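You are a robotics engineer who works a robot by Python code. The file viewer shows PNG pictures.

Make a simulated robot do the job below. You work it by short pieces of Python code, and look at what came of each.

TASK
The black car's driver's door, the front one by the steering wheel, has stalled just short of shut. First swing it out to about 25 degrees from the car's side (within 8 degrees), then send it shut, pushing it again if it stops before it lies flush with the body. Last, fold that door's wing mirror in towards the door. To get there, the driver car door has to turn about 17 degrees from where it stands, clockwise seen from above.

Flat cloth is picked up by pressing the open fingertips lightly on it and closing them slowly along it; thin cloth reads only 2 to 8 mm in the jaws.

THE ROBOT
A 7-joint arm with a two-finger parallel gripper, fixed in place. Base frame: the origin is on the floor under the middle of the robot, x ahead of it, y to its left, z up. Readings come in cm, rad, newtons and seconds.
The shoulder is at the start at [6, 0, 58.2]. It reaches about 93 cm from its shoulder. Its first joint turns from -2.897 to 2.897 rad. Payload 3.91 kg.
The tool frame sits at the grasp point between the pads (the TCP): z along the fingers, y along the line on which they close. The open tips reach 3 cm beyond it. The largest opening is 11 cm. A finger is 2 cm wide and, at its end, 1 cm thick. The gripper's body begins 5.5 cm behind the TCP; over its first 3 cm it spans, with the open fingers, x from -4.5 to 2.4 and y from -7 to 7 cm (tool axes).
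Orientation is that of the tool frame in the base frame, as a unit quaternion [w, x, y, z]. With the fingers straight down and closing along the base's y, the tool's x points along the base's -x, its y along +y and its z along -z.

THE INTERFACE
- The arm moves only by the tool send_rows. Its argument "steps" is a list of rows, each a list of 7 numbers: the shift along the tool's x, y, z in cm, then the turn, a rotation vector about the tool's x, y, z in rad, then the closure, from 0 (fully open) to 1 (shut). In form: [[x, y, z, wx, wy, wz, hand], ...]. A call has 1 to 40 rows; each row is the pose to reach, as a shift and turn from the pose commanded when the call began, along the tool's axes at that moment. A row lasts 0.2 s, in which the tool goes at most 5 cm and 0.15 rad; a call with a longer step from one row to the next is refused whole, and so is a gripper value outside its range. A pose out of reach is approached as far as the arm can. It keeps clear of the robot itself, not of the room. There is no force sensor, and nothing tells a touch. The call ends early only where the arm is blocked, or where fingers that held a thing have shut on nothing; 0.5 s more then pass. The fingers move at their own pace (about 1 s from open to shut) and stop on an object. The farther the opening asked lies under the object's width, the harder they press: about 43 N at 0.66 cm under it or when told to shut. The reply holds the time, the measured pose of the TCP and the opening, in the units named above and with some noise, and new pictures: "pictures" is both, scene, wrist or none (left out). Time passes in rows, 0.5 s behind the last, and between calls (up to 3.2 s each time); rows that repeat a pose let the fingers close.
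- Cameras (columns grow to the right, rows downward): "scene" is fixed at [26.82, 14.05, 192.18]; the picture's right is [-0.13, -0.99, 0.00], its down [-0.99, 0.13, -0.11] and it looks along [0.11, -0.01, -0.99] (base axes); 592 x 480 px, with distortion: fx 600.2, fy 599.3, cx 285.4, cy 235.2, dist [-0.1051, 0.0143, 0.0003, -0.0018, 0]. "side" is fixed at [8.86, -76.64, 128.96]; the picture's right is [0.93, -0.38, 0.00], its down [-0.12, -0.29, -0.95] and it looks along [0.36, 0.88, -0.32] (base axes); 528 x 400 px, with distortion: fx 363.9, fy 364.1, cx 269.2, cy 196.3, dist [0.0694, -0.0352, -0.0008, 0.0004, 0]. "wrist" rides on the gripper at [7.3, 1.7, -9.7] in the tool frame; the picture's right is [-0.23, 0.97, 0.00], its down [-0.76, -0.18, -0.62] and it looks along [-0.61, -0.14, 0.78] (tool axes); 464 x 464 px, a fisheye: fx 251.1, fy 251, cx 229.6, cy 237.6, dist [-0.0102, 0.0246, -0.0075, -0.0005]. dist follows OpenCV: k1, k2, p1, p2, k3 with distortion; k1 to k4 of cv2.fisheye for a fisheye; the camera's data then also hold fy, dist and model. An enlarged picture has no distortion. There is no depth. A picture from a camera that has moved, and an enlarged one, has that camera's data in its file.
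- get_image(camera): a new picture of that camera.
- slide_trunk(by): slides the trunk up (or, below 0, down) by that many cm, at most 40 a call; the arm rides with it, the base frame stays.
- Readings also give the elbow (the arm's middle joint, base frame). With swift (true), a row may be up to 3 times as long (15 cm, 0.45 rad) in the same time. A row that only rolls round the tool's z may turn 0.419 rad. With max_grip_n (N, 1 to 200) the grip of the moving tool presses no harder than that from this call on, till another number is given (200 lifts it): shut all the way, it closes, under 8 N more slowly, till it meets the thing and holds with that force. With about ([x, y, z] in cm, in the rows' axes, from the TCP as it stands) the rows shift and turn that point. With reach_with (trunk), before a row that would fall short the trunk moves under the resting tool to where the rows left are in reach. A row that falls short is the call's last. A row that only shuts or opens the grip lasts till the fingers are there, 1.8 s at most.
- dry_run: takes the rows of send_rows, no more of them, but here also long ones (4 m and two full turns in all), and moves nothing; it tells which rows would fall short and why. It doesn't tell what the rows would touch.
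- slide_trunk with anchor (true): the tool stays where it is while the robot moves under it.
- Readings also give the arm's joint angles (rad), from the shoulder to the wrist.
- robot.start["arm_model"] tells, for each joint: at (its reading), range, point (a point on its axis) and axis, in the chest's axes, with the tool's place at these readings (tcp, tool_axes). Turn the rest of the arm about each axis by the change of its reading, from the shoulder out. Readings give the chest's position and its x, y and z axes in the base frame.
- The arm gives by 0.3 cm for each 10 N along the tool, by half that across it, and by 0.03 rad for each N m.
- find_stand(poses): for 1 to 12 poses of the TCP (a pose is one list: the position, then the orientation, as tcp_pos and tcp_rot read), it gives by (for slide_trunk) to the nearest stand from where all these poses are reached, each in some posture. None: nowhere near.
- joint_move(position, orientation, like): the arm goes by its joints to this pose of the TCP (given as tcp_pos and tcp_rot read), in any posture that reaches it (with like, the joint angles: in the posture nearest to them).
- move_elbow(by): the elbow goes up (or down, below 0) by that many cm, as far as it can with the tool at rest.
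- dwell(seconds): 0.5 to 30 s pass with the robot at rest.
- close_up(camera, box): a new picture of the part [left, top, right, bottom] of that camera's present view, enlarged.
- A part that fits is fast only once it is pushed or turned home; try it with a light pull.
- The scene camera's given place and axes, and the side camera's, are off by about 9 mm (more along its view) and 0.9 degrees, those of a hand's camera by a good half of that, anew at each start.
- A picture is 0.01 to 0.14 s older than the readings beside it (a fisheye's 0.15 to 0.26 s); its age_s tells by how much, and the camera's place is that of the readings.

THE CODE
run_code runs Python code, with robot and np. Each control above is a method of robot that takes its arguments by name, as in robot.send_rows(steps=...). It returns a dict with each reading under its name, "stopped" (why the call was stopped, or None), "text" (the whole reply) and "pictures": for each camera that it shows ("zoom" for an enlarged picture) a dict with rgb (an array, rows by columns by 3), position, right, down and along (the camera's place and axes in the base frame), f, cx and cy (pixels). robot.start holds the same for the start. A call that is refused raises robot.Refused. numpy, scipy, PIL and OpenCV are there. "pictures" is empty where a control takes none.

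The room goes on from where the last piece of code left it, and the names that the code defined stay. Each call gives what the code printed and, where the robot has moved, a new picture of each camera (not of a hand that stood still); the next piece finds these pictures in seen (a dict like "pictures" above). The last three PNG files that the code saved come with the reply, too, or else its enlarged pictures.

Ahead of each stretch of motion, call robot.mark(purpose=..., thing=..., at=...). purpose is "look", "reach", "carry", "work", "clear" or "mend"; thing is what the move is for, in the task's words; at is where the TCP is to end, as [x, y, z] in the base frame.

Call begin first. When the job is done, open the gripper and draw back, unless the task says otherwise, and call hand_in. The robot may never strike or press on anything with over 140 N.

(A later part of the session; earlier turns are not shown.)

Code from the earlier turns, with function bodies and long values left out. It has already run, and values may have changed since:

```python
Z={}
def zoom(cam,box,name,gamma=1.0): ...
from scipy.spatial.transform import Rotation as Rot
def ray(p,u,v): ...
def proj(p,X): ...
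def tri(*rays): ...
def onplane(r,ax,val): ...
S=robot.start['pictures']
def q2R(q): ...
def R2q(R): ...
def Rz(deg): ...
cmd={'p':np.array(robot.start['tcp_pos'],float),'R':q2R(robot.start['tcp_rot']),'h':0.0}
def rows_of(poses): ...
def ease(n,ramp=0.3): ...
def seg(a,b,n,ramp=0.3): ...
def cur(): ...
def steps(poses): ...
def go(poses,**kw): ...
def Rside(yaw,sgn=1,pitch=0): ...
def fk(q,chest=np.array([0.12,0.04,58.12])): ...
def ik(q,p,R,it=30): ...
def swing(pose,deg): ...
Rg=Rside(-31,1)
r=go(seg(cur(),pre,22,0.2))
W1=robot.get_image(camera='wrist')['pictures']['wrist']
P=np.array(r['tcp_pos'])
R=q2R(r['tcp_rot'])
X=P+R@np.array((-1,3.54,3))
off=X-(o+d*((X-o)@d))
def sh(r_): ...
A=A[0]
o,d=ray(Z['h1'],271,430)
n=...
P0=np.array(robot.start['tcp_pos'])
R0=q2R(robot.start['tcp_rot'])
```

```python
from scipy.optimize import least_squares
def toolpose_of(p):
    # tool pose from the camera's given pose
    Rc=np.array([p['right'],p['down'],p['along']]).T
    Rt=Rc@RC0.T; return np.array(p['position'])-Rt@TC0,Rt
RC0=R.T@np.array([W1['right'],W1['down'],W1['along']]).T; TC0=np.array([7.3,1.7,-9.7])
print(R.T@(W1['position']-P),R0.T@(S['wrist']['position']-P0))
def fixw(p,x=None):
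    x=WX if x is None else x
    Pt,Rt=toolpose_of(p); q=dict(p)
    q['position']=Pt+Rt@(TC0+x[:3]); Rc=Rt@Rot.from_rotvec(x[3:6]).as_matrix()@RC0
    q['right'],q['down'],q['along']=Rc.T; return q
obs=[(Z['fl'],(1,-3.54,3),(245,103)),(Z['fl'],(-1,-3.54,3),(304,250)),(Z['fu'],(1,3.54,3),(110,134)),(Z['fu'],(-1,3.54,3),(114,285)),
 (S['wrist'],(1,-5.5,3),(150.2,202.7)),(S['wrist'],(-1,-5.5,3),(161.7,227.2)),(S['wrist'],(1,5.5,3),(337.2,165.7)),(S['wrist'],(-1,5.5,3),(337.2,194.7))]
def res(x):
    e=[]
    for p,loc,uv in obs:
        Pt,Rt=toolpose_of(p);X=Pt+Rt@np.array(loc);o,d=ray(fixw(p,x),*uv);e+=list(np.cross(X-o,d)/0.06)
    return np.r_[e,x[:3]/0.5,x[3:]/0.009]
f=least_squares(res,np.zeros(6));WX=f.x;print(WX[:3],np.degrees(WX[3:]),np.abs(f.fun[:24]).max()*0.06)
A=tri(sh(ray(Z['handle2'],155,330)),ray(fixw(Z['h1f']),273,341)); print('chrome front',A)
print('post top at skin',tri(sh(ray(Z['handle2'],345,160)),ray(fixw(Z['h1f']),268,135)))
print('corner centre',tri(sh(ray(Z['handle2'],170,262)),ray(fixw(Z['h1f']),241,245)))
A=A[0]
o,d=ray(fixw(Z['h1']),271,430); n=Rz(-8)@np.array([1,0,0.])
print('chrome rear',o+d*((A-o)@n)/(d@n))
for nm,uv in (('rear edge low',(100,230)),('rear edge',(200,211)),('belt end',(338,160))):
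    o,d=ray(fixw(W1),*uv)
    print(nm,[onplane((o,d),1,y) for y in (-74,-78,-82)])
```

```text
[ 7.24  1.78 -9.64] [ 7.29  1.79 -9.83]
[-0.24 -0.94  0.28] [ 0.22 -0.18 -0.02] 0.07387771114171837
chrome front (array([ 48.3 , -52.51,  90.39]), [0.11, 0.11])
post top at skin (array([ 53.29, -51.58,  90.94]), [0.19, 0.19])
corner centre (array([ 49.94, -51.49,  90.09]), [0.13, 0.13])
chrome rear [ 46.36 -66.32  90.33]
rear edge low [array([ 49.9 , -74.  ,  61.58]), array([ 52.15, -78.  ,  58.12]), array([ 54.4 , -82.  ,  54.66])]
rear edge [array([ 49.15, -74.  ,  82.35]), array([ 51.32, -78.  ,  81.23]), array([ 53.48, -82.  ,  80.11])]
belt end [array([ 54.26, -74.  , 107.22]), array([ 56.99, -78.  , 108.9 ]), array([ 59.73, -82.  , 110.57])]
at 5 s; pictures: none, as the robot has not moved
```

```python
G=np.array([48.1,-58.2,90.3]); g=(G,Rg,0.52)
robot.mark(purpose="reach",thing="driver's door handle",at=[float(x) for x in G])
r=go(seg(cur(),g,9,0.35)+[(G,Rg,1.0)])
zoom('wrist',[170,110,330,290],'g1',0.7)
SC8=robot.get_image(camera='scene')['pictures']['scene']
```

```text
clock: 8.2
tcp_pos: [48.05, -58.29, 89.99]
tcp_rot: [0.613, 0.618, 0.349, 0.347]
grip_width: 2.16
joint angles: [0.764, 0.454, -0.511, 1.279, 1.908, 0.721, -0.159]
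elbow: [18.62, -14.95, 90.31]
joints allow a turn about the tool's z of: [3.142, -2.967]
trunk travel left (down, up): [-13.7, 5.3]
chest position: [0.05, -0.11, 58.11]
chest axes: [[1.0, 0.0, -0.0018], [0.0, 1.0, 0.002], [0.0018, -0.002, 1.0]]
meas-cmd [-0.05 -0.09 -0.31] [ 0.27  0.34 -0.03]
g1 (464, 464, 3) {'position': array([ 43.48, -46.98,  91.88]), 'right': array([-0.11, -0.2 ,  0.97]), 'down': array([-0.93, -0.33, -0.18]), 'along': array([ 0.36, -0.92, -0.15]), 'f': 567.2, 'cx': 174.8, 'cy': 336.6, 'age_s': 0.246}
at 8 s; pictures: scene, wrist, side, g1.png
```

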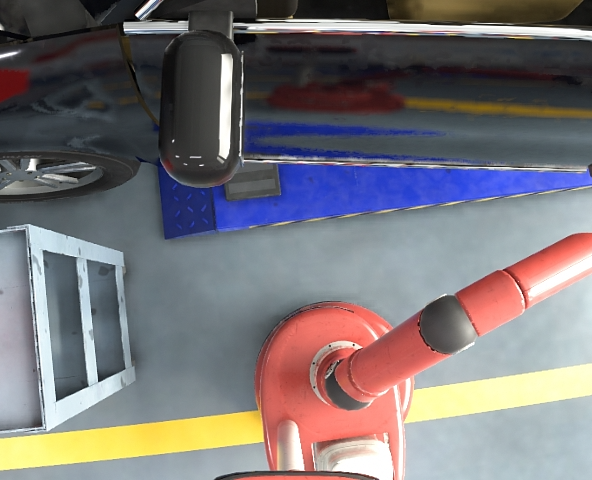

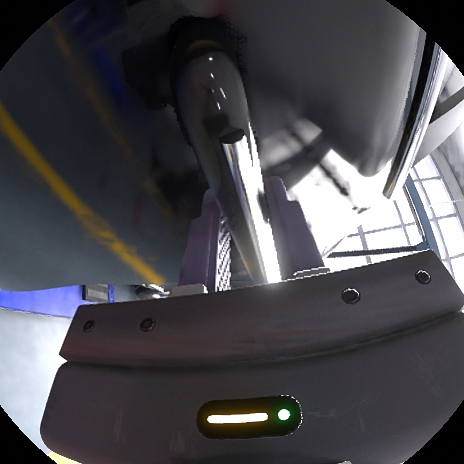

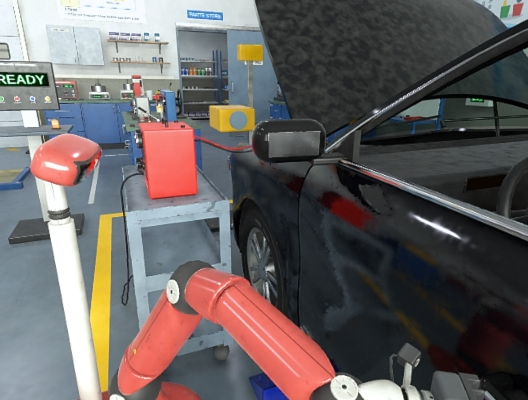

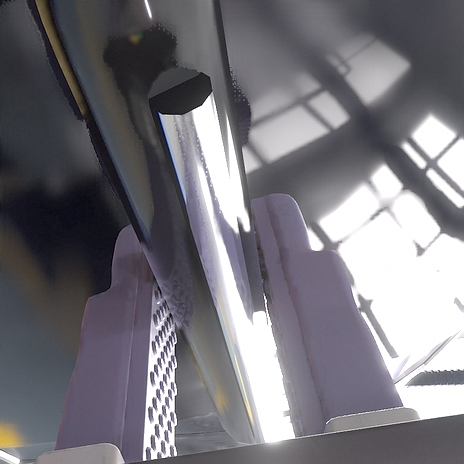

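```python
H=np.array([66.5,33,0.])
g0=(np.array([48.1,-58.2,90.2]),Rg,1.0)
path=[swing(g0,17*s) for s in ease(22,0.4)]
print(steps(path))
robot.mark(purpose="work",thing="driver's door",at=[float(x) for x in path[-1][0]])
r=go(path)
SC25=robot.get_image(camera='scene')['pictures']['scene']
zoom('wrist',[170,110,330,290],'g2',0.7)
zoom('scene',[60,0,260,200],'sm25',0.7)
```

```text
(np.float64(2.090510342163029), 0.022469987616037183)
clock: 12.9
tcp_pos: [21.44, -49.52, 89.85]
tcp_rot: [0.661, 0.662, 0.25, 0.249]
grip_width: 2.15
joint angles: [0.81, -0.147, -0.623, 1.957, 1.885, 0.607, -0.482]
elbow: [2.48, 0.16, 95.48]
joints allow a turn about the tool's z of: [3.491, -2.443]
trunk travel left (down, up): [-13.7, 5.3]
chest position: [-0.05, -0.18, 58.1]
chest axes: [[1.0, -0.0001, 0.001], [0.0001, 1.0, 0.0038], [-0.001, -0.0038, 1.0]]
meas-cmd [-0.8  -0.68 -0.35] [ 0.05  0.1  -0.67]
g2 (464, 464, 3) {'position': array([ 20.7 , -37.42,  91.76]), 'right': array([-0.17, -0.15,  0.97]), 'down': array([-0.98, -0.03, -0.18]), 'along': array([ 0.06, -0.99, -0.15]), 'f': 567.2, 'cx': 174.8, 'cy': 336.6, 'age_s': 0.237}
sm25 (483, 592, 3) {'position': array([ 26.82,  14.05, 192.18]), 'right': array([-0.13, -0.99,  0.  ]), 'down': array([-0.99,  0.13, -0.11]), 'along': array([ 0.11, -0.01, -0.99]), 'f': 1394.2, 'cx': 595.0, 'cy': 564.4, 'age_s': 0.102}
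at 13 s; pictures: scene, wrist, side, g2.png, sm25.png
```

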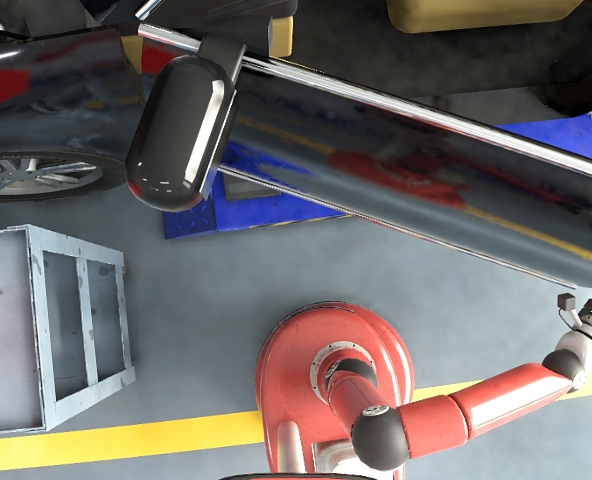

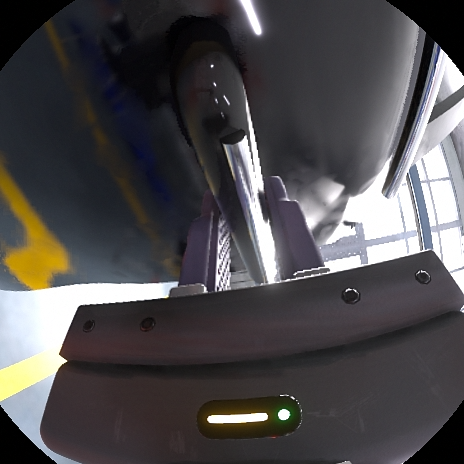

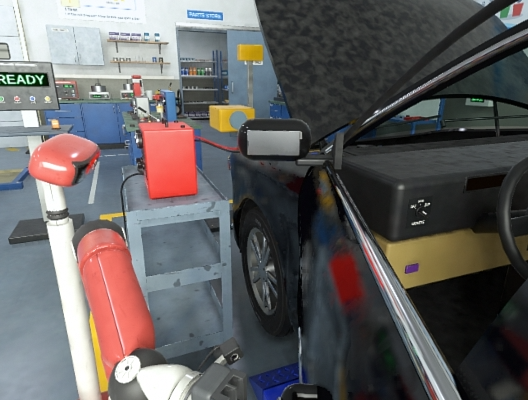

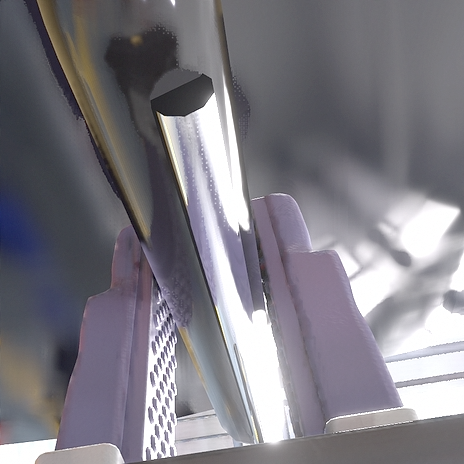

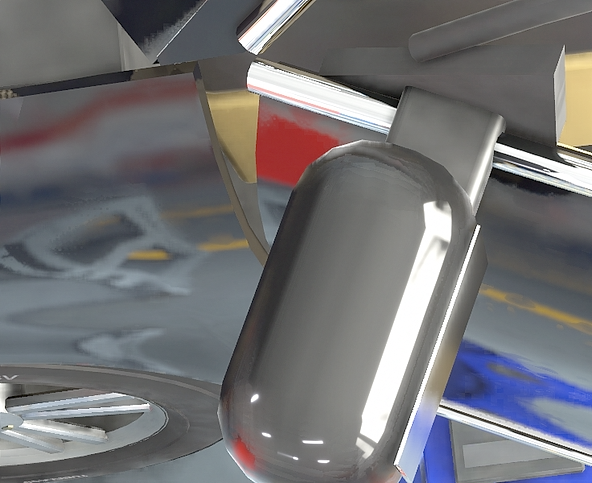

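```python
def ang(a,b): return np.degrees(np.arctan2(a[0]-b[0],a[1]-b[1]))
# belt strip front end, low strip rear end, mirror base corner
a8=onplane(ray(Z['sm'],115,70),2,103);a25=onplane(ray(Z['sm25'],250,76),2,103)
b8=onplane(ray(S['scene'],586,170),2,37.5);b25=onplane(ray(SC25,576,286),2,37.5)
c8=onplane(ray(Z['sm'],376,33),2,105);c25=onplane(ray(Z['sm25'],504,117),2,105)
print(a8,a25,b8,b25,c8,c25)
d=ang(a25,b25)-ang(a8,b8);print('turn',d)
M=Rz(-d)[:2,:2]
for p,q in ((a8,a25),(b8,b25),(c8,c25),(np.array([48.05,-58.29,0]),np.array([21.44,-49.52,0]))):
    print(np.linalg.solve(np.eye(2)-M,q[:2]-M@p[:2]))
for z0,z1 in ((37.5,37.5),(33,37.5)):
    print('low strip',ang(onplane(ray(S['scene'],245,160),2,z0),onplane(ray(S['scene'],586,170),2,z1)),ang(onplane(ray(SC25,222,169),2,z0),onplane(ray(SC25,576,286),2,z1)))
```

```text
[ 72.46  33.93 103.  ] [ 71.87  31.43 103.  ] [ 50.41 -71.12  37.5 ] [ 19.98 -62.53  37.5 ] [ 71.74  16.35 105.  ] [ 65.94  14.93 105.  ]
turn 17.055293867952848
[63.85 34.63]
[63.84 34.64]
[64.09 34.97]
[63.99 34.83]
low strip 8.780124750772375 25.79806240427813
low strip 9.43517669480911 26.254240966028924
at 13 s; pictures: none, as the robot has not moved
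```

```python
H=np.array([63.9,34.7,0.])
g0=(np.array([48.1,-58.25,90.1]),Rg,1.0)
path=[swing(g0,17-25.05*s) for s in ease(18,0.35)]
print(steps(path),path[0][0],path[-1][0])
t=robot.dry_run(steps=rows_of(path))['text'];print(t)
if 'every row' in t:
    robot.mark(purpose="work",thing="driver's door",at=[float(x) for x in path[-1][0]])
    r=go(path)
    SC0=robot.get_image(camera='scene')['pictures']['scene']
    zoom('scene',[60,0,260,200],'sm0',0.7)
    zoom('wrist',[300,100,460,260],'fl1',0.7)
    zoom('wrist',[0,180,200,340],'fl2',0.7)
```

```text
(np.float64(3.5186729185626677), 0.03732237613868367) [ 21.86 -49.69  90.1 ] [ 61.27 -59.55  90.1 ]
every row is in reach
clock: 16.7
tcp_pos: [60.94, -59.67, 89.95]
tcp_rot: [0.587, 0.591, 0.392, 0.39]
grip_width: 2.17
joint angles: [0.794, 0.805, -0.487, 0.67, 1.737, 0.709, 0.234]
elbow: [25.54, -21.87, 81.76]
joints allow a turn about the tool's z of: [2.793, -3.316]
trunk travel left (down, up): [-13.7, 5.3]
chest position: [0.06, -0.13, 58.18]
chest axes: [[1.0, -0.0002, -0.0016], [0.0002, 1.0, 0.0021], [0.0016, -0.0021, 1.0]]
meas-cmd [-0.33 -0.12 -0.15] [0.18 0.31 0.11]
sm0 (483, 592, 3) {'position': array([ 26.82,  14.05, 192.18]), 'right': array([-0.13, -0.99,  0.  ]), 'down': array([-0.99,  0.13, -0.11]), 'along': array([ 0.11, -0.01, -0.99]), 'f': 1394.2, 'cx': 595.0, 'cy': 564.4, 'age_s': 0.109}
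fl1 (464, 464, 3) {'position': array([ 54.79, -49.  ,  91.93]), 'right': array([-0.08, -0.21,  0.97]), 'down': array([-0.87, -0.46, -0.17]), 'along': array([ 0.48, -0.86, -0.15]), 'f': 373.2, 'cx': -108.1, 'cy': 379.0, 'age_s': 0.243}
fl2 (464, 464, 3) {'position': array([ 54.79, -49.  ,  91.93]), 'right': array([-0.08, -0.21,  0.97]), 'down': array([-0.87, -0.46, -0.17]), 'along': array([ 0.48, -0.86, -0.15]), 'f': 360.2, 'cx': 506.5, 'cy': 178.5, 'age_s': 0.243}
at 17 s; pictures: scene, wrist, side, sm0.png, fl1.png, fl2.png
```

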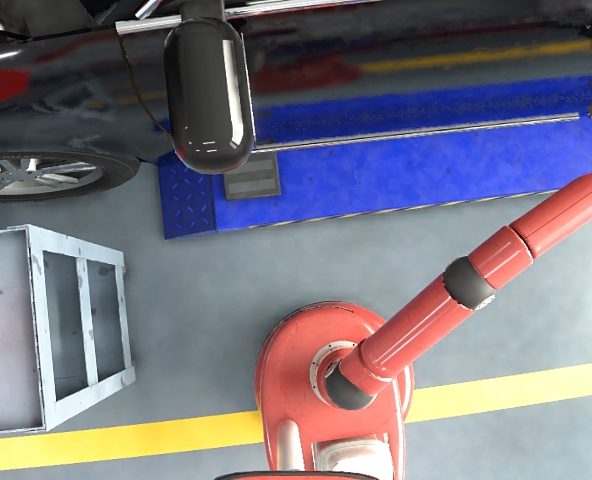

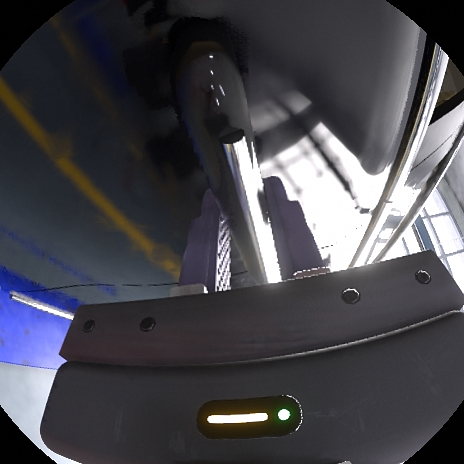

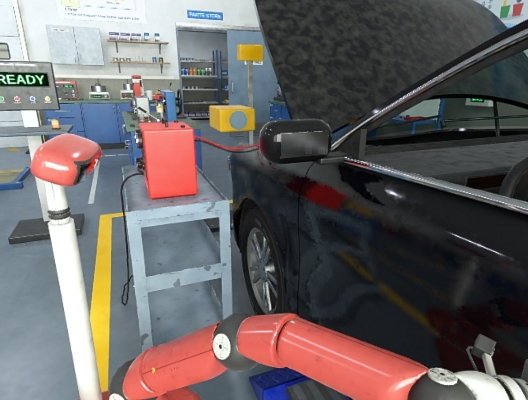

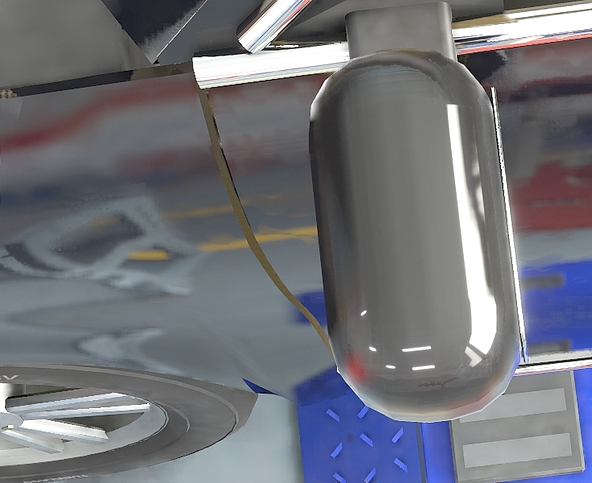

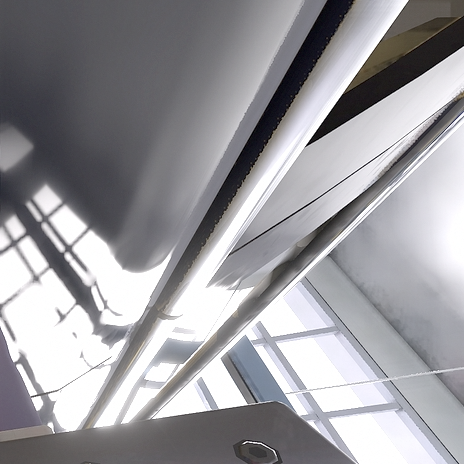

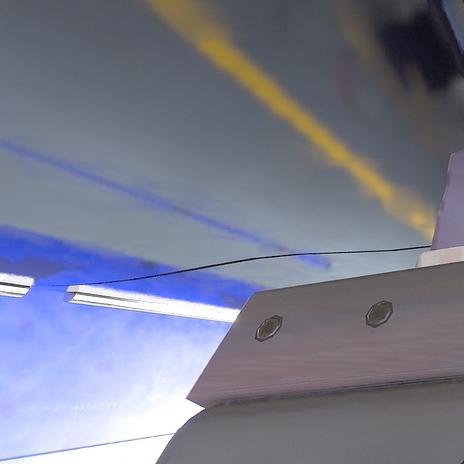

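```python
zoom('wrist',[350,165,425,240],'j1',1.0)
zoom('wrist',[0,260,75,335],'j2',1.0)
zoom('side',[240,100,370,200],'mirror0',0.7)
b0=onplane(ray(SC0,579,116),2,37.5);print(b0,ang(H,b0)-ang(H,b8))
```

```text
j1 (464, 464, 3) {'position': array([ 54.79, -49.  ,  91.93]), 'right': array([-0.08, -0.21,  0.97]), 'down': array([-0.87, -0.46, -0.17]), 'along': array([ 0.48, -0.86, -0.15]), 'f': 926.0, 'cx': -482.3, 'cy': 402.2, 'age_s': 0.243}
j2 (464, 464, 3) {'position': array([ 54.79, -49.  ,  91.93]), 'right': array([-0.08, -0.21,  0.97]), 'down': array([-0.87, -0.46, -0.17]), 'along': array([ 0.48, -0.86, -0.15]), 'f': 678.3, 'cx': 945.6, 'cy': -3.9, 'age_s': 0.243}
mirror0 (399, 528, 3) {'position': array([  8.86, -76.64, 128.96]), 'right': array([ 0.93, -0.38,  0.  ]), 'down': array([-0.12, -0.29, -0.95]), 'along': array([ 0.36,  0.88, -0.32]), 'f': 1462.2, 'cx': 121.0, 'cy': 384.4, 'age_s': 0.097}
[ 65.51 -72.16  37.5 ] -8.129656758951453
at 17 s; pictures: j1.png, j2.png, mirror0.png
```

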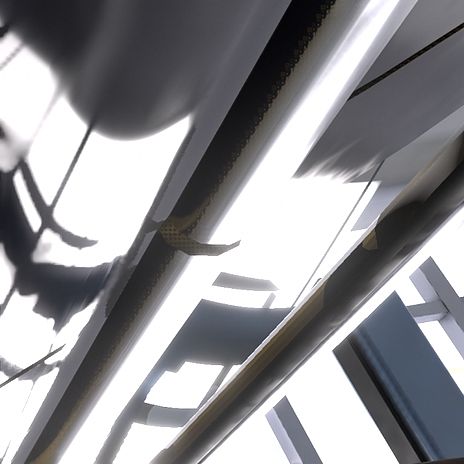

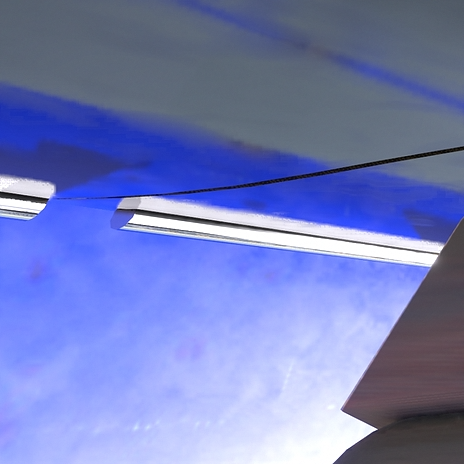

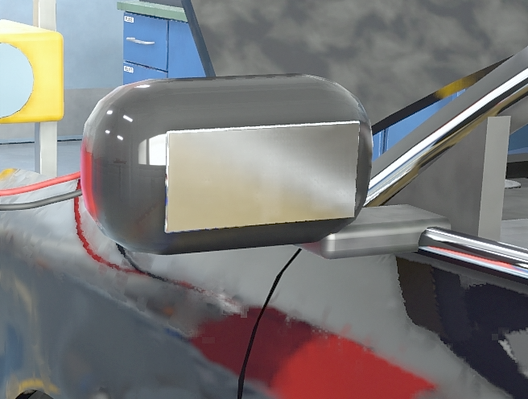

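```python
print('wrist ball scene',proj(S['scene'],P0-20.5*R0[:,2]),'side',proj(S['side'],P0-20.5*R0[:,2]))
print('glass top outer',tri(ray(Z['sm0'],527,360),ray(Z['mirror0'],168,131)))
print('glass top inner',tri(ray(Z['sm0'],495,88),ray(Z['mirror0'],359,121)))
for nm,uv in dict(front_in=(310,125),front_out=(327,345),rear_in=(492,100),rear_out=(520,340),inner=(398,50),outer=(432,421)).items():
    print(nm,onplane(ray(Z['sm0'],*uv),2,111))
for nm,uv in dict(base_f=(347,15),base_r=(450,3),base_f2=(351,58),base_r2=(456,58)).items():
    print(nm,onplane(ray(Z['sm0'],*uv),2,105))
for nm,uv,y in [('top',(230,76),21),('bot',(220,253),18),('outer',(81,165),21),('inner',(373,145),19),('base outer bot',(326,258),16.3),('base outer top',(328,232),16.3),('base outer front',(298,248),23),('glass to',(168,131),14.5),('glass bo',(166,233),14.5),('glass ti',(359,121),14.5),('belt',(430,237),16)]:
    print(nm,onplane(ray(Z['mirror0'],*uv),1,y))
print(onplane(ray(Z['sm0'],527,360),2,113.5),onplane(ray(Z['sm0'],495,88),2,113.5))
```

```text
wrist ball scene [387.48 164.88] side [293.7 189.7]
glass top outer (array([ 48.59,  14.88, 113.63]), [1.2, 1.2])
glass top inner (array([ 64.44,  14.94, 113.53]), [0.49, 0.49])
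front_in [ 64.27  26.59 111.  ]
front_out [ 50.57  27.05 111.  ]
rear_in [ 64.41  15.46 111.  ]
rear_out [ 49.39  15.62 111.  ]
inner [ 68.31  20.75 111.  ]
outer [ 45.19  21.39 111.  ]
base_f [ 74.2  24.3 105. ]
base_r [ 74.15  17.49 105.  ]
base_f2 [ 71.23  24.36 105.  ]
base_r2 [ 70.34  17.55 105.  ]
top [ 57.55  21.   116.55]
bot [ 55.57  18.   104.11]
outer [ 45.82  21.   110.78]
inner [ 68.8   19.   111.11]
base outer bot [ 63.56  16.3  103.38]
base outer top [ 63.63  16.3  105.36]
base outer front [ 64.91  23.   102.59]
glass to [ 49.7   14.5  113.89]
glass bo [ 49.63  14.5  106.83]
glass ti [ 64.71  14.5  113.75]
belt [ 72.45  16.   104.29]
[ 47.47  15.31 113.5 ] [ 63.96  15.15 113.5 ]
at 17 s; pictures: none, as the robot has not moved
```

```python
print('head front',tri(ray(S['scene'],290,472),ray(S['side'],98,158)))
print('pole',[onplane(ray(S['scene'],288,428),2,z) for z in (15,25)],[onplane(ray(S['side'],60,220),1,y) for y in (0,10,20)])
print('cart corner top',tri(ray(SC0,28,226),ray(seen['side'],228,202)),tri(ray(SC0,47,431),ray(seen['side'],125,212)))
q=np.array(r['joint angles']);print(fk(q)[0],fk(q)[2][3])
zoom('side',[0,110,200,400],'head',1.0)
zoom('scene',[190,300,430,480],'base',1.0)
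```

```text
head front (array([  3.91,  16.4 , 110.3 ]), [0.06, 0.06])
pole [array([-10.23,  18.09,  15.  ]), array([-8.14, 17.87, 25.  ])] [array([ -3.28,   0.  , 102.06]), array([-4.87, 10.  , 98.55]), array([-6.45, 20.  , 95.04])]
cart corner top (array([47.1 , 61.55, 79.07]), [0.0, 0.0]) (array([ 7.95, 61.06, 80.51]), [0.21, 0.21])
[ 60.83 -59.42  90.23] [ 25.3  -22.19  81.69]
head (399, 528, 3) {'position': array([  8.86, -76.64, 128.96]), 'right': array([ 0.93, -0.38,  0.  ]), 'down': array([-0.12, -0.29, -0.95]), 'along': array([ 0.36,  0.88, -0.32]), 'f': 508.5, 'cx': 373.2, 'cy': 119.6, 'age_s': 0.097}
base (483, 592, 3) {'position': array([ 26.82,  14.05, 192.18]), 'right': array([-0.13, -0.99,  0.  ]), 'down': array([-0.99,  0.13, -0.11]), 'along': array([ 0.11, -0.01, -0.99]), 'f': 1446.5, 'cx': 233.9, 'cy': -140.1, 'age_s': 0.109}
at 17 s; pictures: head.png, base.png
```

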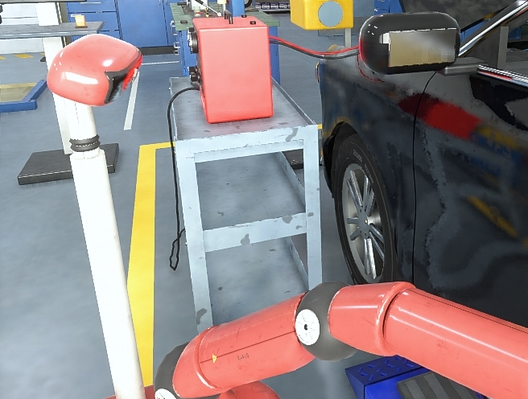

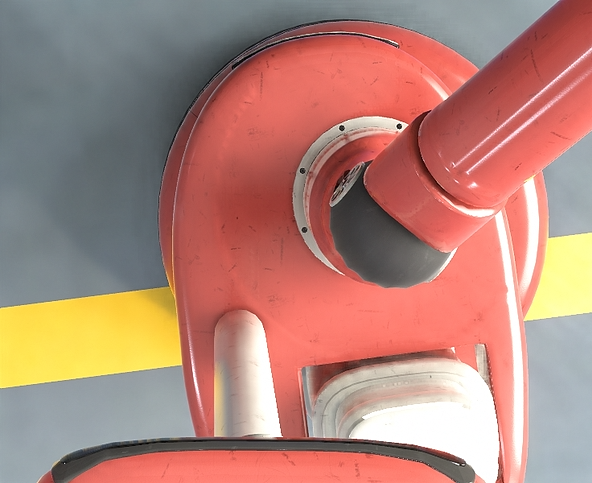

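```python
from scipy.interpolate import BSpline
def bspl(ctrl,n,ramp=0.2):
    c=np.array(ctrl,float);k=min(3,len(c)-1);m=len(c)
    t=np.r_[[0]*k,np.linspace(0,1,m-k+1),[1]*k]
    X=BSpline(t,c,k)(np.linspace(0,1,2000));L=np.r_[0,np.cumsum(np.linalg.norm(np.diff(X,axis=0),axis=1))]
    return [np.array([np.interp(s*L[-1],L,X[:,i]) for i in range(3)]) for s in ease(n,ramp)],L[-1]
Rm=cmd['R'].copy();p0=cmd['p'].copy()
PV=np.array([66.5,21,110.5])
def foldpose(phi,PV=PV,rel=np.array([-14.5,5.7,0])):
    return (PV+Rz(phi)@rel-Rm@np.array([-1,0,3.]),Rm,1.0)
end=foldpose(0)[0]+np.array([-0.3,3.0,0])
pts,L=bspl([p0,p0-6*Rm[:,2],p0-11*Rm[:,2],(52,-30,92),(51,-5,96),(45.5,14,97),(44.5,28,98),(46,35,106),end],35,0.2)
path=[(p0,Rm,0.55)]+[(p,Rm,float(np.clip(0.55+0.45*(p[1]+42)/30,0.55,1))) for p in pts]
print(L,steps(path),end)
hand=np.array([(x,y,z) for x in (-4.5,2.4) for y in (-7,0,7) for z in (-5.5,-8.5,-11)]+[(x,y,z) for x in (-1,1) for y in (-2,2) for z in (3,0,-3)]+[(7.3+a,1.7+b,-9.7+c) for a in (-2,2) for b in (-2,2) for c in (-2,2)])
def boxd(X,lo,hi): return np.linalg.norm(np.maximum(0,np.maximum(np.array(lo)-X,X-np.array(hi))),axis=-1)
q=np.array(r['joint angles'])
for i,(p,R_,h) in enumerate(path):
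    q,e=ik(q,p,R_);J=fk(q)[2]
    arm=np.array([J[3]+(J[5]-J[3])*s for s in np.linspace(0,1,8)]+[J[4]])
    print(i,p,round(h,2),q,J[3],'mir',round(boxd(p+hand@R_.T,(45.3,15,104.3),(69,27,117)).min(),1),'head',round(boxd(arm,(-12,4,103),(4,30,118)).min(),1))
print(robot.dry_run(steps=rows_of(path+[foldpose(a) for a in (0,30,60,85)]))['text'])
```

```text
107.15630413826234 (np.float64(3.826998359209984), 0.0) [ 49.33  31.79 110.5 ]
0 [ 61.27 -59.55  90.1 ] 0.55 [ 0.79  0.82 -0.49  0.65  1.74  0.7   0.24] [ 25.54 -22.46  81.23] mir 62.3 head 40.5
1 [ 61.02 -59.44  90.1 ] 0.55 [ 0.79  0.81 -0.48  0.67  1.74  0.7   0.22] [ 25.4  -22.18  81.62] mir 62.2 head 40.0
2 [ 60.27 -59.12  90.1 ] 0.55 [ 0.78  0.77 -0.47  0.74  1.76  0.71  0.17] [ 24.94 -21.4   82.69] mir 61.9 head 38.7
3 [ 59.01 -58.58  90.1 ] 0.55 [ 0.78  0.71 -0.46  0.84  1.79  0.72  0.1 ] [ 24.15 -20.27  84.2 ] mir 61.4 head 36.7
4 [ 57.28 -57.76  90.11] 0.55 [ 0.77  0.65 -0.45  0.96  1.82  0.74  0.02] [ 23.01 -18.86  85.96] mir 60.5 head 34.3
5 [ 55.2  -56.46  90.14] 0.55 [ 0.76  0.57 -0.45  1.09  1.85  0.76 -0.06] [ 21.53 -17.07  87.91] mir 59.3 head 31.3
6 [ 53.31 -54.15  90.25] 0.55 [ 0.73  0.47 -0.45  1.24  1.87  0.76 -0.15] [ 19.76 -14.63  90.01] mir 57.0 head 27.6
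7 [ 52.29 -50.77  90.47] 0.55 [ 0.68  0.36 -0.44  1.39  1.89  0.73 -0.22] [ 17.81 -11.73  91.93] mir 53.6 head 23.7
8 [ 51.87 -46.97  90.74] 0.55 [ 0.62  0.26 -0.43  1.52  1.91  0.68 -0.3 ] [15.69 -8.94 93.42] mir 49.8 head 19.9
9 [ 51.71 -43.16  91.05] 0.55 [ 0.56  0.17 -0.41  1.62  1.94  0.61 -0.37] [13.43 -6.52 94.48] mir 46.0 head 16.5
10 [ 51.67 -39.35  91.38] 0.59 [ 0.5   0.08 -0.39  1.71  1.98  0.54 -0.44] [11.07 -4.47 95.18] mir 42.3 head 13.5
11 [ 51.68 -35.54  91.75] 0.65 [ 0.45  0.   -0.35  1.79  2.05  0.45 -0.52] [ 8.69 -2.79 95.59] mir 38.5 head 11.1
12 [ 51.69 -31.74  92.16] 0.7 [ 0.4  -0.07 -0.3   1.85  2.15  0.36 -0.63] [ 6.39 -1.44 95.76] mir 34.7 head 9.4
13 [ 51.68 -27.94  92.6 ] 0.76 [ 0.39 -0.14 -0.22  1.91  2.31  0.28 -0.79] [ 4.3  -0.27 95.75] mir 30.9 head 8.4
14 [ 51.62 -24.14  93.09] 0.82 [ 0.44 -0.19 -0.09  1.95  2.54  0.22 -0.99] [ 2.68  1.16 95.62] mir 27.1 head 7.9
15 [ 51.5  -20.35  93.61] 0.87 [ 0.57 -0.25  0.11  1.98  2.75  0.17 -1.16] [ 1.62  3.29 95.38] mir 23.3 head 7.7
16 [ 51.31 -16.56  94.13] 0.93 [ 0.73 -0.31  0.31  2.    2.91  0.14 -1.25] [ 0.9   6.06 94.93] mir 19.6 head 8.1
17 [ 51.03 -12.78  94.65] 0.99 [ 0.85 -0.38  0.47  2.01  3.01  0.1  -1.27] [ 0.29  9.12 94.2 ] mir 15.9 head 8.8
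18 [50.65 -9.01 95.14] 1.0 [ 0.94 -0.46  0.58  2.01  3.07  0.05 -1.26] [-0.34 12.19 93.17] mir 12.3 head 9.2
19 [50.13 -5.24 95.58] 1.0 [ 0.99 -0.54  0.67  2.    3.11 -0.   -1.22] [-1.04 15.09 91.88] mir 9.0 head 9.3
20 [49.48 -1.49 95.97] 1.0 [ 1.03 -0.61  0.72  1.99  3.15 -0.07 -1.19] [-1.82 17.75 90.38] mir 6.5 head 9.7
21 [48.71  2.24 96.29] 1.0 [ 1.05 -0.69  0.77  1.97  3.18 -0.13 -1.15] [-2.63 20.14 88.72] mir 4.5 head 10.3
22 [47.86  5.97 96.56] 1.0 [ 1.06 -0.77  0.8   1.95  3.21 -0.21 -1.11] [-3.4  22.25 86.98] mir 4.1 head 11.2
23 [47.    9.69 96.79] 1.0 [ 1.07 -0.83  0.83  1.91  3.23 -0.28 -1.08] [-4.04 24.11 85.22] mir 2.7 head 12.2
24 [46.2  13.42 97.02] 1.0 [ 1.08 -0.89  0.86  1.86  3.25 -0.37 -1.04] [-4.44 25.72 83.53] mir 3.2 head 13.3
25 [45.57 17.19 97.28] 1.0 [ 1.1  -0.95  0.89  1.79  3.27 -0.45 -1.  ] [-4.49 27.12 82.01] mir 3.9 head 14.4
26 [45.15 20.96 97.75] 1.0 [ 1.13 -0.98  0.92  1.71  3.28 -0.54 -0.96] [-4.08 28.29 80.8 ] mir 4.3 head 15.2
27 [44.98 24.67 98.66] 1.0 [ 1.17 -1.01  0.95  1.59  3.29 -0.64 -0.93] [-3.08 29.18 80.08] mir 3.6 head 15.6
28 [ 45.09  28.15 100.24] 1.0 [ 1.22 -1.    0.98  1.45  3.3  -0.75 -0.9 ] [-1.35 29.68 80.05] mir 2.1 head 15.8
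29 [ 45.47  30.93 102.4 ] 1.0 [ 1.3  -0.98  1.01  1.27  3.3  -0.85 -0.89] [ 1.03 29.69 80.71] mir 1.8 head 15.6
30 [ 46.19  32.58 104.79] 1.0 [ 1.38 -0.94  1.05  1.1   3.3  -0.95 -0.88] [ 3.84 29.16 81.82] mir 3.5 head 15.0
31 [ 47.15  33.04 106.98] 1.0 [ 1.47 -0.89  1.09  0.95  3.31 -1.02 -0.89] [ 6.58 28.23 83.02] mir 4.0 head 14.7
32 [ 48.07  32.76 108.63] 1.0 [ 1.55 -0.86  1.12  0.84  3.32 -1.06 -0.9 ] [ 8.75 27.24 83.97] mir 3.7 head 14.7
33 [ 48.76  32.29 109.71] 1.0 [ 1.6  -0.83  1.14  0.76  3.33 -1.09 -0.91] [10.22 26.43 84.6 ] mir 3.2 head 14.8
34 [ 49.19  31.92 110.31] 1.0 [ 1.63 -0.82  1.16  0.72  3.33 -1.1  -0.92] [11.06 25.92 84.96] mir 2.8 head 15.0
35 [ 49.33  31.79 110.5 ] 1.0 [ 1.64 -0.81  1.16  0.71  3.33 -1.11 -0.92] [11.34 25.75 85.07] mir 2.7 head 15.1
would fall short: row 19, 20, 21, 22, 23, 24, 25, 26, 27, 28, 29, 30, 31, 32, 33, 34, 35, 36, 37, 38, 39, 40 (row 19: the arm would meet the robot's body; short by 3.8 cm and 0.0 rad; another posture of the arm reaches the last pose; with reach_with the robot looks for a place from which the rows are in reach)
at 17 s; pictures: scene, wrist, side
```

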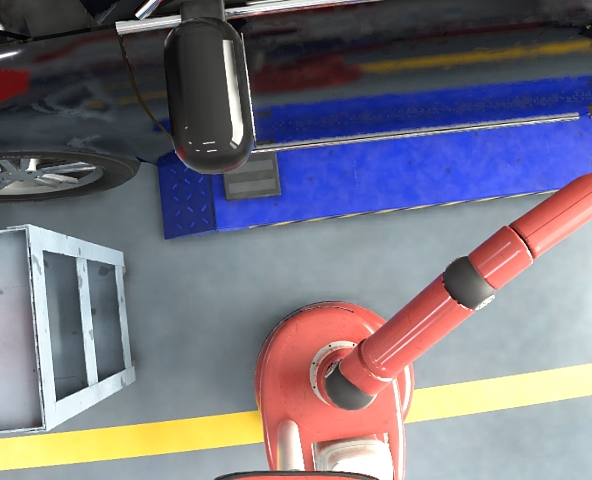

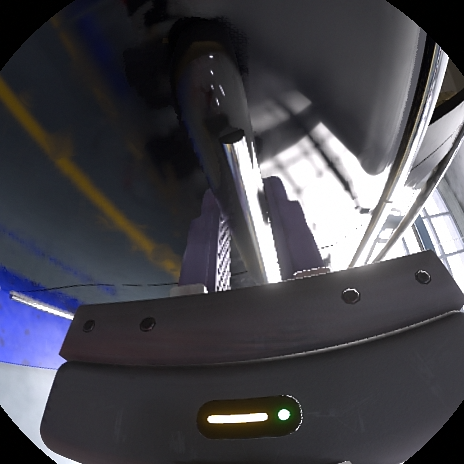

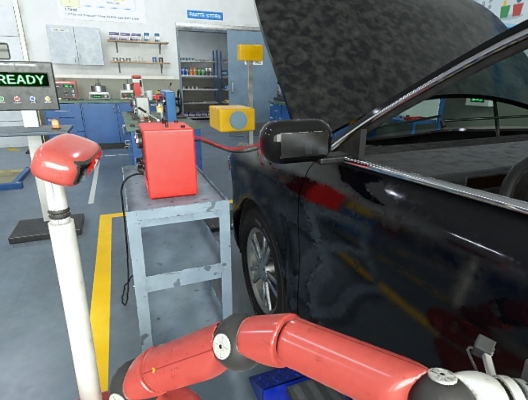

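```python
def Rypr(yaw,pitch,roll): return Rside(yaw,1,pitch)@Rot.from_euler('z',roll,degrees=True).as_matrix()
Rf=Rypr(-18,0,-90);print(Rf)
def foldpose(phi,PV=PV,rel=np.array([-14.5,5.7,0])):
    return (PV+Rz(phi)@rel-Rf@np.array([0,-1,3.]),Rf,1.0)
end=foldpose(0)[0]+np.array([-0.5,3.0,0])
pts,L=bspl([p0,p0-6*Rm[:,2],p0-12*Rm[:,2],(50,-30,90),(49,-5,91),(45,14,94),(43.5,28,98),(45,35,106),end],35,0.2)
ss=lambda x:(lambda t:t*t*(3-2*t))(np.clip(x,0,1))
path=[(p0,Rm,0.55)]
for p,s in zip(pts,ease(35,0.2)):
    d=s*L
    R_=Rypr(-22.95+4.95*ss((d-12)/60),-30*ss((d-10)/28)*(1-ss((d-60)/(L-62))),-90*ss((d-10)/65))
    path.append((p,R_,float(0.55+0.45*np.clip((d-20)/30,0,1))))
print(L,steps(path),end)
q=np.array(r['joint angles'])
for i,(p,R_,h) in enumerate(path+[foldpose(a) for a in range(0,91,15)]):
    q,e=ik(q,p,R_);J=fk(q)[2]
    arm=np.array([J[3]+(J[5]-J[3])*s for s in np.linspace(0,1,8)]+[J[4]])
    print(i,p,round(h,2),q,J[3],'mir',round(boxd(p+hand@R_.T,(45.3,15,104.3),(69,27,117)).min(),1),'head',round(boxd(arm,(-12,4,103),(4,30,118)).min(),1),'xmax',round((p+hand@R_.T)[:,0].max(),1))
print(robot.dry_run(steps=rows_of(path+[foldpose(a) for a in (0,30,60,85)]))['text'])
```

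```text
[[ 0.    0.31  0.95]
 [ 0.    0.95 -0.31]
 [-1.    0.    0.  ]]
108.61665817797548 (np.float64(3.8791584184313734), 0.15141236488463983) [ 48.96  31.58 110.5 ]
0 [ 61.27 -59.55  90.1 ] 0.55 [ 0.79  0.82 -0.49  0.65  1.74  0.7   0.24] [ 25.54 -22.46  81.23] mir 62.3 head 40.5 xmax 64.4
1 [ 61.02 -59.44  90.1 ] 0.55 [ 0.79  0.81 -0.48  0.67  1.74  0.7   0.22] [ 25.39 -22.17  81.63] mir 62.2 head 40.0 xmax 64.2
2 [ 60.25 -59.11  90.1 ] 0.55 [ 0.78  0.77 -0.47  0.74  1.76  0.71  0.17] [ 24.93 -21.39  82.71] mir 61.9 head 38.7 xmax 63.4
3 [ 58.98 -58.56  90.1 ] 0.55 [ 0.78  0.71 -0.46  0.84  1.79  0.72  0.1 ] [ 24.13 -20.25  84.23] mir 61.3 head 36.7 xmax 62.1
4 [ 57.22 -57.74  90.1 ] 0.55 [ 0.77  0.65 -0.45  0.96  1.82  0.74  0.02] [ 22.97 -18.83  86.01] mir 60.5 head 34.2 xmax 60.4
5 [ 55.08 -56.47  90.1 ] 0.55 [ 0.76  0.56 -0.45  1.1   1.85  0.76 -0.06] [ 21.47 -17.05  87.96] mir 59.3 head 31.2 xmax 58.2
6 [ 52.94 -54.32  90.09] 0.55 [ 0.74  0.47 -0.45  1.25  1.88  0.77 -0.15] [ 19.63 -14.69  90.03] mir 57.2 head 27.6 xmax 56.1
7 [ 51.49 -51.04  90.08] 0.55 [ 0.69  0.36 -0.45  1.4   1.85  0.75 -0.21] [ 17.57 -11.74  92.01] mir 53.9 head 23.5 xmax 54.7
8 [ 50.74 -47.24  90.07] 0.55 [ 0.62  0.25 -0.46  1.5   1.73  0.68 -0.19] [15.35 -8.79 93.55] mir 50.1 head 19.5 xmax 54.1
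9 [ 50.36 -43.38  90.07] 0.57 [ 0.54  0.16 -0.47  1.56  1.5   0.61 -0.08] [13.09 -6.31 94.58] mir 46.2 head 16.1 xmax 53.9
10 [ 50.14 -39.51  90.08] 0.63 [ 0.46  0.08 -0.47  1.58  1.18  0.56  0.1 ] [10.96 -4.39 95.21] mir 42.3 head 13.4 xmax 53.8
11 [ 50.01 -35.63  90.11] 0.69 [ 0.38  0.01 -0.45  1.6   0.84  0.56  0.31] [ 9.02 -3.02 95.55] mir 38.5 head 11.4 xmax 53.7
12 [ 49.91 -31.75  90.15] 0.74 [ 0.32 -0.05 -0.41  1.61  0.56  0.59  0.45] [ 7.23 -2.04 95.71] mir 34.9 head 10.0 xmax 53.6
13 [ 49.82 -27.87  90.23] 0.8 [ 0.29 -0.1  -0.34  1.64  0.37  0.6   0.52] [ 5.38 -1.18 95.76] mir 31.4 head 9.0 xmax 53.5
14 [ 49.7  -24.    90.33] 0.86 [ 0.27 -0.16 -0.26  1.7   0.22  0.58  0.54] [ 3.37 -0.34 95.69] mir 28.5 head 8.5 xmax 53.3
15 [ 49.54 -20.13  90.46] 0.92 [ 0.26 -0.21 -0.17  1.74  0.09  0.57  0.57] [ 1.67  0.43 95.53] mir 25.9 head 8.3 xmax 53.2
16 [ 49.35 -16.25  90.63] 0.98 [ 0.26 -0.26 -0.08  1.78 -0.03  0.57  0.58] [ 0.27  1.16 95.32] mir 22.6 head 8.2 xmax 53.1
17 [ 49.09 -12.39  90.85] 1.0 [ 0.26 -0.29  0.01  1.8  -0.13  0.59  0.6 ] [-0.88  1.85 95.1 ] mir 19.0 head 7.8 xmax 52.8
18 [48.76 -8.53 91.12] 1.0 [ 0.26 -0.32  0.11  1.81 -0.22  0.62  0.61] [-1.79  2.48 94.88] mir 15.9 head 6.7 xmax 52.5
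19 [48.35 -4.69 91.46] 1.0 [ 0.26 -0.34  0.2   1.81 -0.3   0.66  0.63] [-2.48  3.03 94.68] mir 12.3 head 5.6 xmax 52.0
20 [47.82 -0.87 91.87] 1.0 [ 0.27 -0.36  0.3   1.81 -0.36  0.7   0.66] [-3.09  3.63 94.48] mir 8.2 head 5.0 xmax 51.5
21 [47.22  2.93 92.37] 1.0 [ 0.29 -0.38  0.4   1.81 -0.43  0.72  0.71] [-3.69  4.39 94.24] mir 5.2 head 4.7 xmax 50.8
22 [46.56  6.71 92.95] 1.0 [ 0.32 -0.4   0.52  1.8  -0.51  0.74  0.8 ] [-4.23  5.38 93.95] mir 4.1 head 4.5 xmax 50.2
23 [45.88 10.47 93.62] 1.0 [ 0.38 -0.42  0.65  1.79 -0.58  0.76  0.91] [-4.67  6.66 93.61] mir 4.5 head 4.6 xmax 49.5
24 [45.25 14.21 94.39] 1.0 [ 0.45 -0.44  0.79  1.76 -0.64  0.77  1.02] [-4.92  8.18 93.21] mir 4.2 head 4.9 xmax 48.9
25 [44.7  17.94 95.31] 1.0 [ 0.53 -0.46  0.93  1.72 -0.7   0.8   1.12] [-4.91  9.89 92.77] mir 4.0 head 5.4 xmax 48.3
26 [44.31 21.62 96.47] 1.0 [ 0.63 -0.47  1.07  1.66 -0.75  0.83  1.19] [-4.54 11.75 92.29] mir 4.7 head 5.8 xmax 47.9
27 [44.12 25.17 98.02] 1.0 [ 0.74 -0.49  1.21  1.58 -0.78  0.87  1.24] [-3.74 13.71 91.8 ] mir 5.3 head 6.1 xmax 47.7
28 [ 44.17  28.46 100.06] 1.0 [ 0.87 -0.51  1.35  1.46 -0.79  0.91  1.24] [-2.39 15.69 91.29] mir 3.5 head 6.3 xmax 47.7
29 [ 44.56  31.11 102.46] 1.0 [ 1.01 -0.52  1.47  1.31 -0.78  0.96  1.2 ] [-0.51 17.47 90.83] mir 1.6 head 6.5 xmax 48.1
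30 [ 45.39  32.62 104.95] 1.0 [ 1.15 -0.53  1.57  1.17 -0.75  1.    1.14] [ 1.78 18.74 90.5 ] mir 2.8 head 7.0 xmax 48.9
31 [ 46.49  32.95 107.14] 1.0 [ 1.27 -0.53  1.65  1.04 -0.71  1.02  1.07] [ 4.03 19.37 90.35] mir 3.1 head 7.9 xmax 50.0
32 [ 47.54  32.59 108.73] 1.0 [ 1.37 -0.52  1.7   0.95 -0.67  1.03  1.02] [ 5.83 19.52 90.32] mir 2.8 head 8.8 xmax 51.0
33 [ 48.32  32.09 109.75] 1.0 [ 1.43 -0.52  1.74  0.89 -0.65  1.04  0.98] [ 7.08 19.48 90.33] mir 2.3 head 9.5 xmax 51.8
34 [ 48.8   31.71 110.32] 1.0 [ 1.47 -0.52  1.76  0.86 -0.63  1.05  0.96] [ 7.8  19.41 90.34] mir 1.9 head 10.0 xmax 52.3
35 [ 48.96  31.58 110.5 ] 1.0 [ 1.48 -0.52  1.76  0.85 -0.63  1.05  0.95] [ 8.03 19.38 90.34] mir 1.7 head 10.1 xmax 52.4
36 [ 49.46  28.58 110.5 ] 1.0 [ 1.39 -0.46  1.69  0.97 -0.69  0.98  0.98] [ 6.67 17.46 91.48] mir 0.0 head 9.2 xmax 52.9
37 [ 48.47  24.63 110.5 ] 1.0 [ 1.17 -0.38  1.53  1.12 -0.81  0.93  1.03] [ 4.13 14.09 92.99] mir 0.0 head 7.1 xmax 51.9
38 [ 48.55  20.56 110.5 ] 1.0 [ 0.97 -0.32  1.35  1.23 -0.89  0.89  1.06] [ 2.89 11.01 94.  ] mir 0.0 head 6.2 xmax 52.0
39 [ 49.67  16.66 110.5 ] 1.0 [ 0.84 -0.28  1.19  1.29 -0.92  0.82  1.05] [ 2.65  8.97 94.54] mir 0.0 head 6.4 xmax 53.1
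40 [ 51.77  13.17 110.5 ] 1.0 [ 0.82 -0.24  1.12  1.31 -0.93  0.76  1.03] [ 3.56  7.58 94.93] mir 0.0 head 6.9 xmax 55.2
41 [ 54.7   10.35 110.5 ] 1.0 [ 0.89 -0.16  1.18  1.29 -1.    0.73  1.04] [ 5.89  5.7  95.35] mir 0.0 head 7.9 xmax 58.2
42 [ 58.26   8.38 110.5 ] 1.0 [ 0.89  0.12  1.48  1.22 -1.41  0.91  1.13] [11.87 -1.26 95.31] mir 0.0 head 12.2 xmax 61.7
every row is in reach
at 17 s; pictures: scene, wrist, side
```

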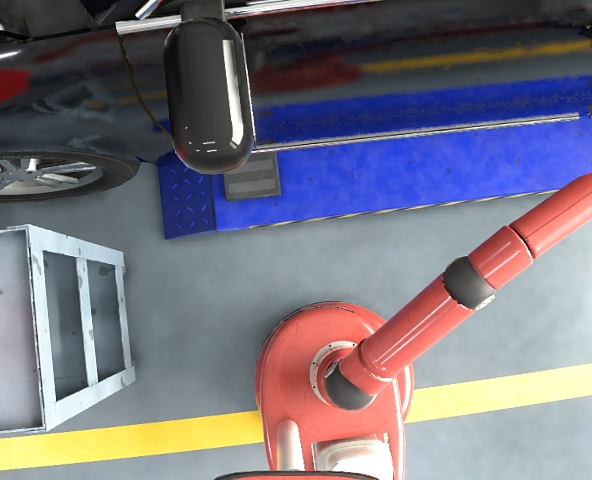

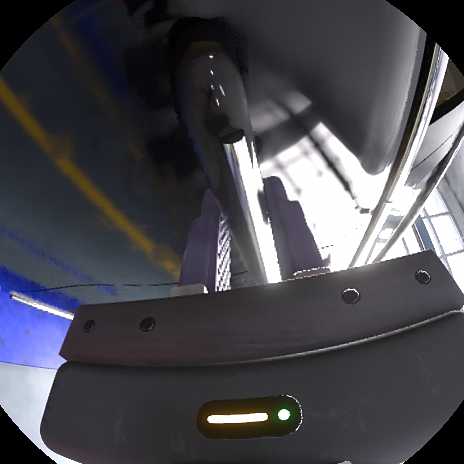

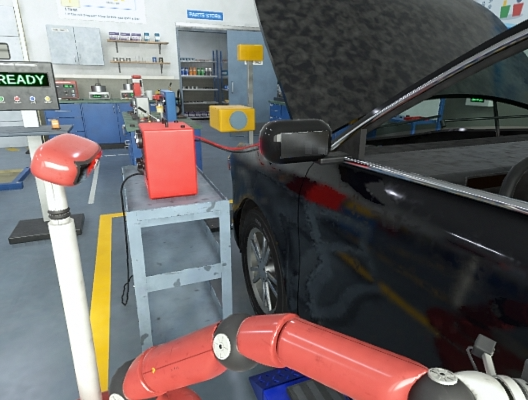

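```python
end=foldpose(0)[0]+np.array([-0.7,3.3,0])
N=37
pts,L=bspl([p0,p0-6*Rm[:,2],p0-12*Rm[:,2],(51,-30,90),(51,-5,91),(45.5,14,93),(43,29,96.5),(44.5,36.5,105.5),end],N,0.2)
path=[(p0,Rm,0.55)]
for p,s in zip(pts,ease(N,0.2)):
    d=s*L
    R_=Rypr(-22.95+4.95*ss((d-12)/60),-38*ss((d-10)/40)*(1-ss((d-66)/(L-66))),-90*ss((d-10)/75))
    path.append((p,R_,float(0.55+0.45*np.clip((d-20)/30,0,1))))
print(L,steps(path),end)
print([round(float(boxd(p+hand@R_.T,(45.3,15,104.3),(69,27,117)).min()),1) for p,R_,h in path])
t=robot.dry_run(steps=rows_of(path+[foldpose(a) for a in (30,80)]))['text'];print(t)
if 'every row' in t and steps(path)[1]<0.149:
    robot.mark(purpose="clear",thing="driver's door handle",at=[float(x) for x in p0])
    r=go(path[:1])
    robot.mark(purpose="reach",thing="wing mirror",at=[float(x) for x in end])
    r=go(path[1:])
    zoom('scene',[60,0,260,240],'sm1',0.7)
    zoom('side',[200,100,370,200],'mirror1',0.7)
```

```text
110.94391555246833 (np.float64(3.7453633412017244), 0.13879067716761775) [ 48.76  31.88 110.5 ]
[62.3, 62.2, 61.9, 61.4, 60.7, 59.6, 57.8, 55.0, 51.3, 47.6, 43.9, 40.1, 36.5, 32.9, 29.4, 26.0, 23.0, 20.3, 17.6, 14.0, 10.8, 8.2, 4.1, 1.8, 2.8, 3.5, 3.9, 4.5, 5.6, 5.4, 3.5, 3.5, 4.2, 3.9, 3.2, 2.6, 2.2, 2.0]
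every row is in reach
clock: 18.2
tcp_pos: [61.16, -59.53, 90.21]
tcp_rot: [0.589, 0.589, 0.391, 0.392]
grip_width: 4.95
joint angles: [0.798, 0.812, -0.485, 0.654, 1.738, 0.703, 0.239]
elbow: [25.22, -22.08, 81.42]
joints allow a turn about the tool's z of: [2.793, -3.316]
trunk travel left (down, up): [-13.7, 5.3]
chest position: [0.1, -0.13, 58.18]
chest axes: [[1.0, -0.0001, -0.0021], [0.0001, 1.0, 0.002], [0.0021, -0.002, 1.0]]
meas-cmd [-0.11  0.02  0.11] [ 0.04 -0.07  0.17]
clock: 27.6
tcp_pos: [48.48, 31.91, 110.61]
tcp_rot: [0.699, 0.11, 0.698, -0.109]
grip_width: 0.0
joint angles: [-0.667, 0.326, 0.609, 0.85, -1.735, 1.484, 1.131]
elbow: [16.14, 10.69, 92.57]
joints allow a turn about the tool's z of: [1.745, -4.014]
trunk travel left (down, up): [-13.7, 5.3]
chest position: [-0.0, 0.12, 57.99]
chest axes: [[1.0, 0.0, -0.0011], [0.0, 1.0, -0.0028], [0.0011, 0.0028, 1.0]]
meas-cmd [-0.28  0.03  0.11] [ 0.07 -0.09  0.18]
sm1 (483, 592, 3) {'position': array([ 26.82,  14.05, 192.18]), 'right': array([-0.13, -0.99,  0.  ]), 'down': array([-0.99,  0.13, -0.11]), 'along': array([ 0.11, -0.01, -0.99]), 'f': 1168.7, 'cx': 546.5, 'cy': 473.1, 'age_s': 0.097}
mirror1 (399, 528, 3) {'position': array([  8.86, -76.64, 128.96]), 'right': array([ 0.93, -0.38,  0.  ]), 'down': array([-0.12, -0.29, -0.95]), 'along': array([ 0.36,  0.88, -0.32]), 'f': 1134.9, 'cx': 215.3, 'cy': 343.1, 'age_s': 0.119}
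at 28 s; pictures: scene, wrist, side, sm1.png, mirror1.png
```

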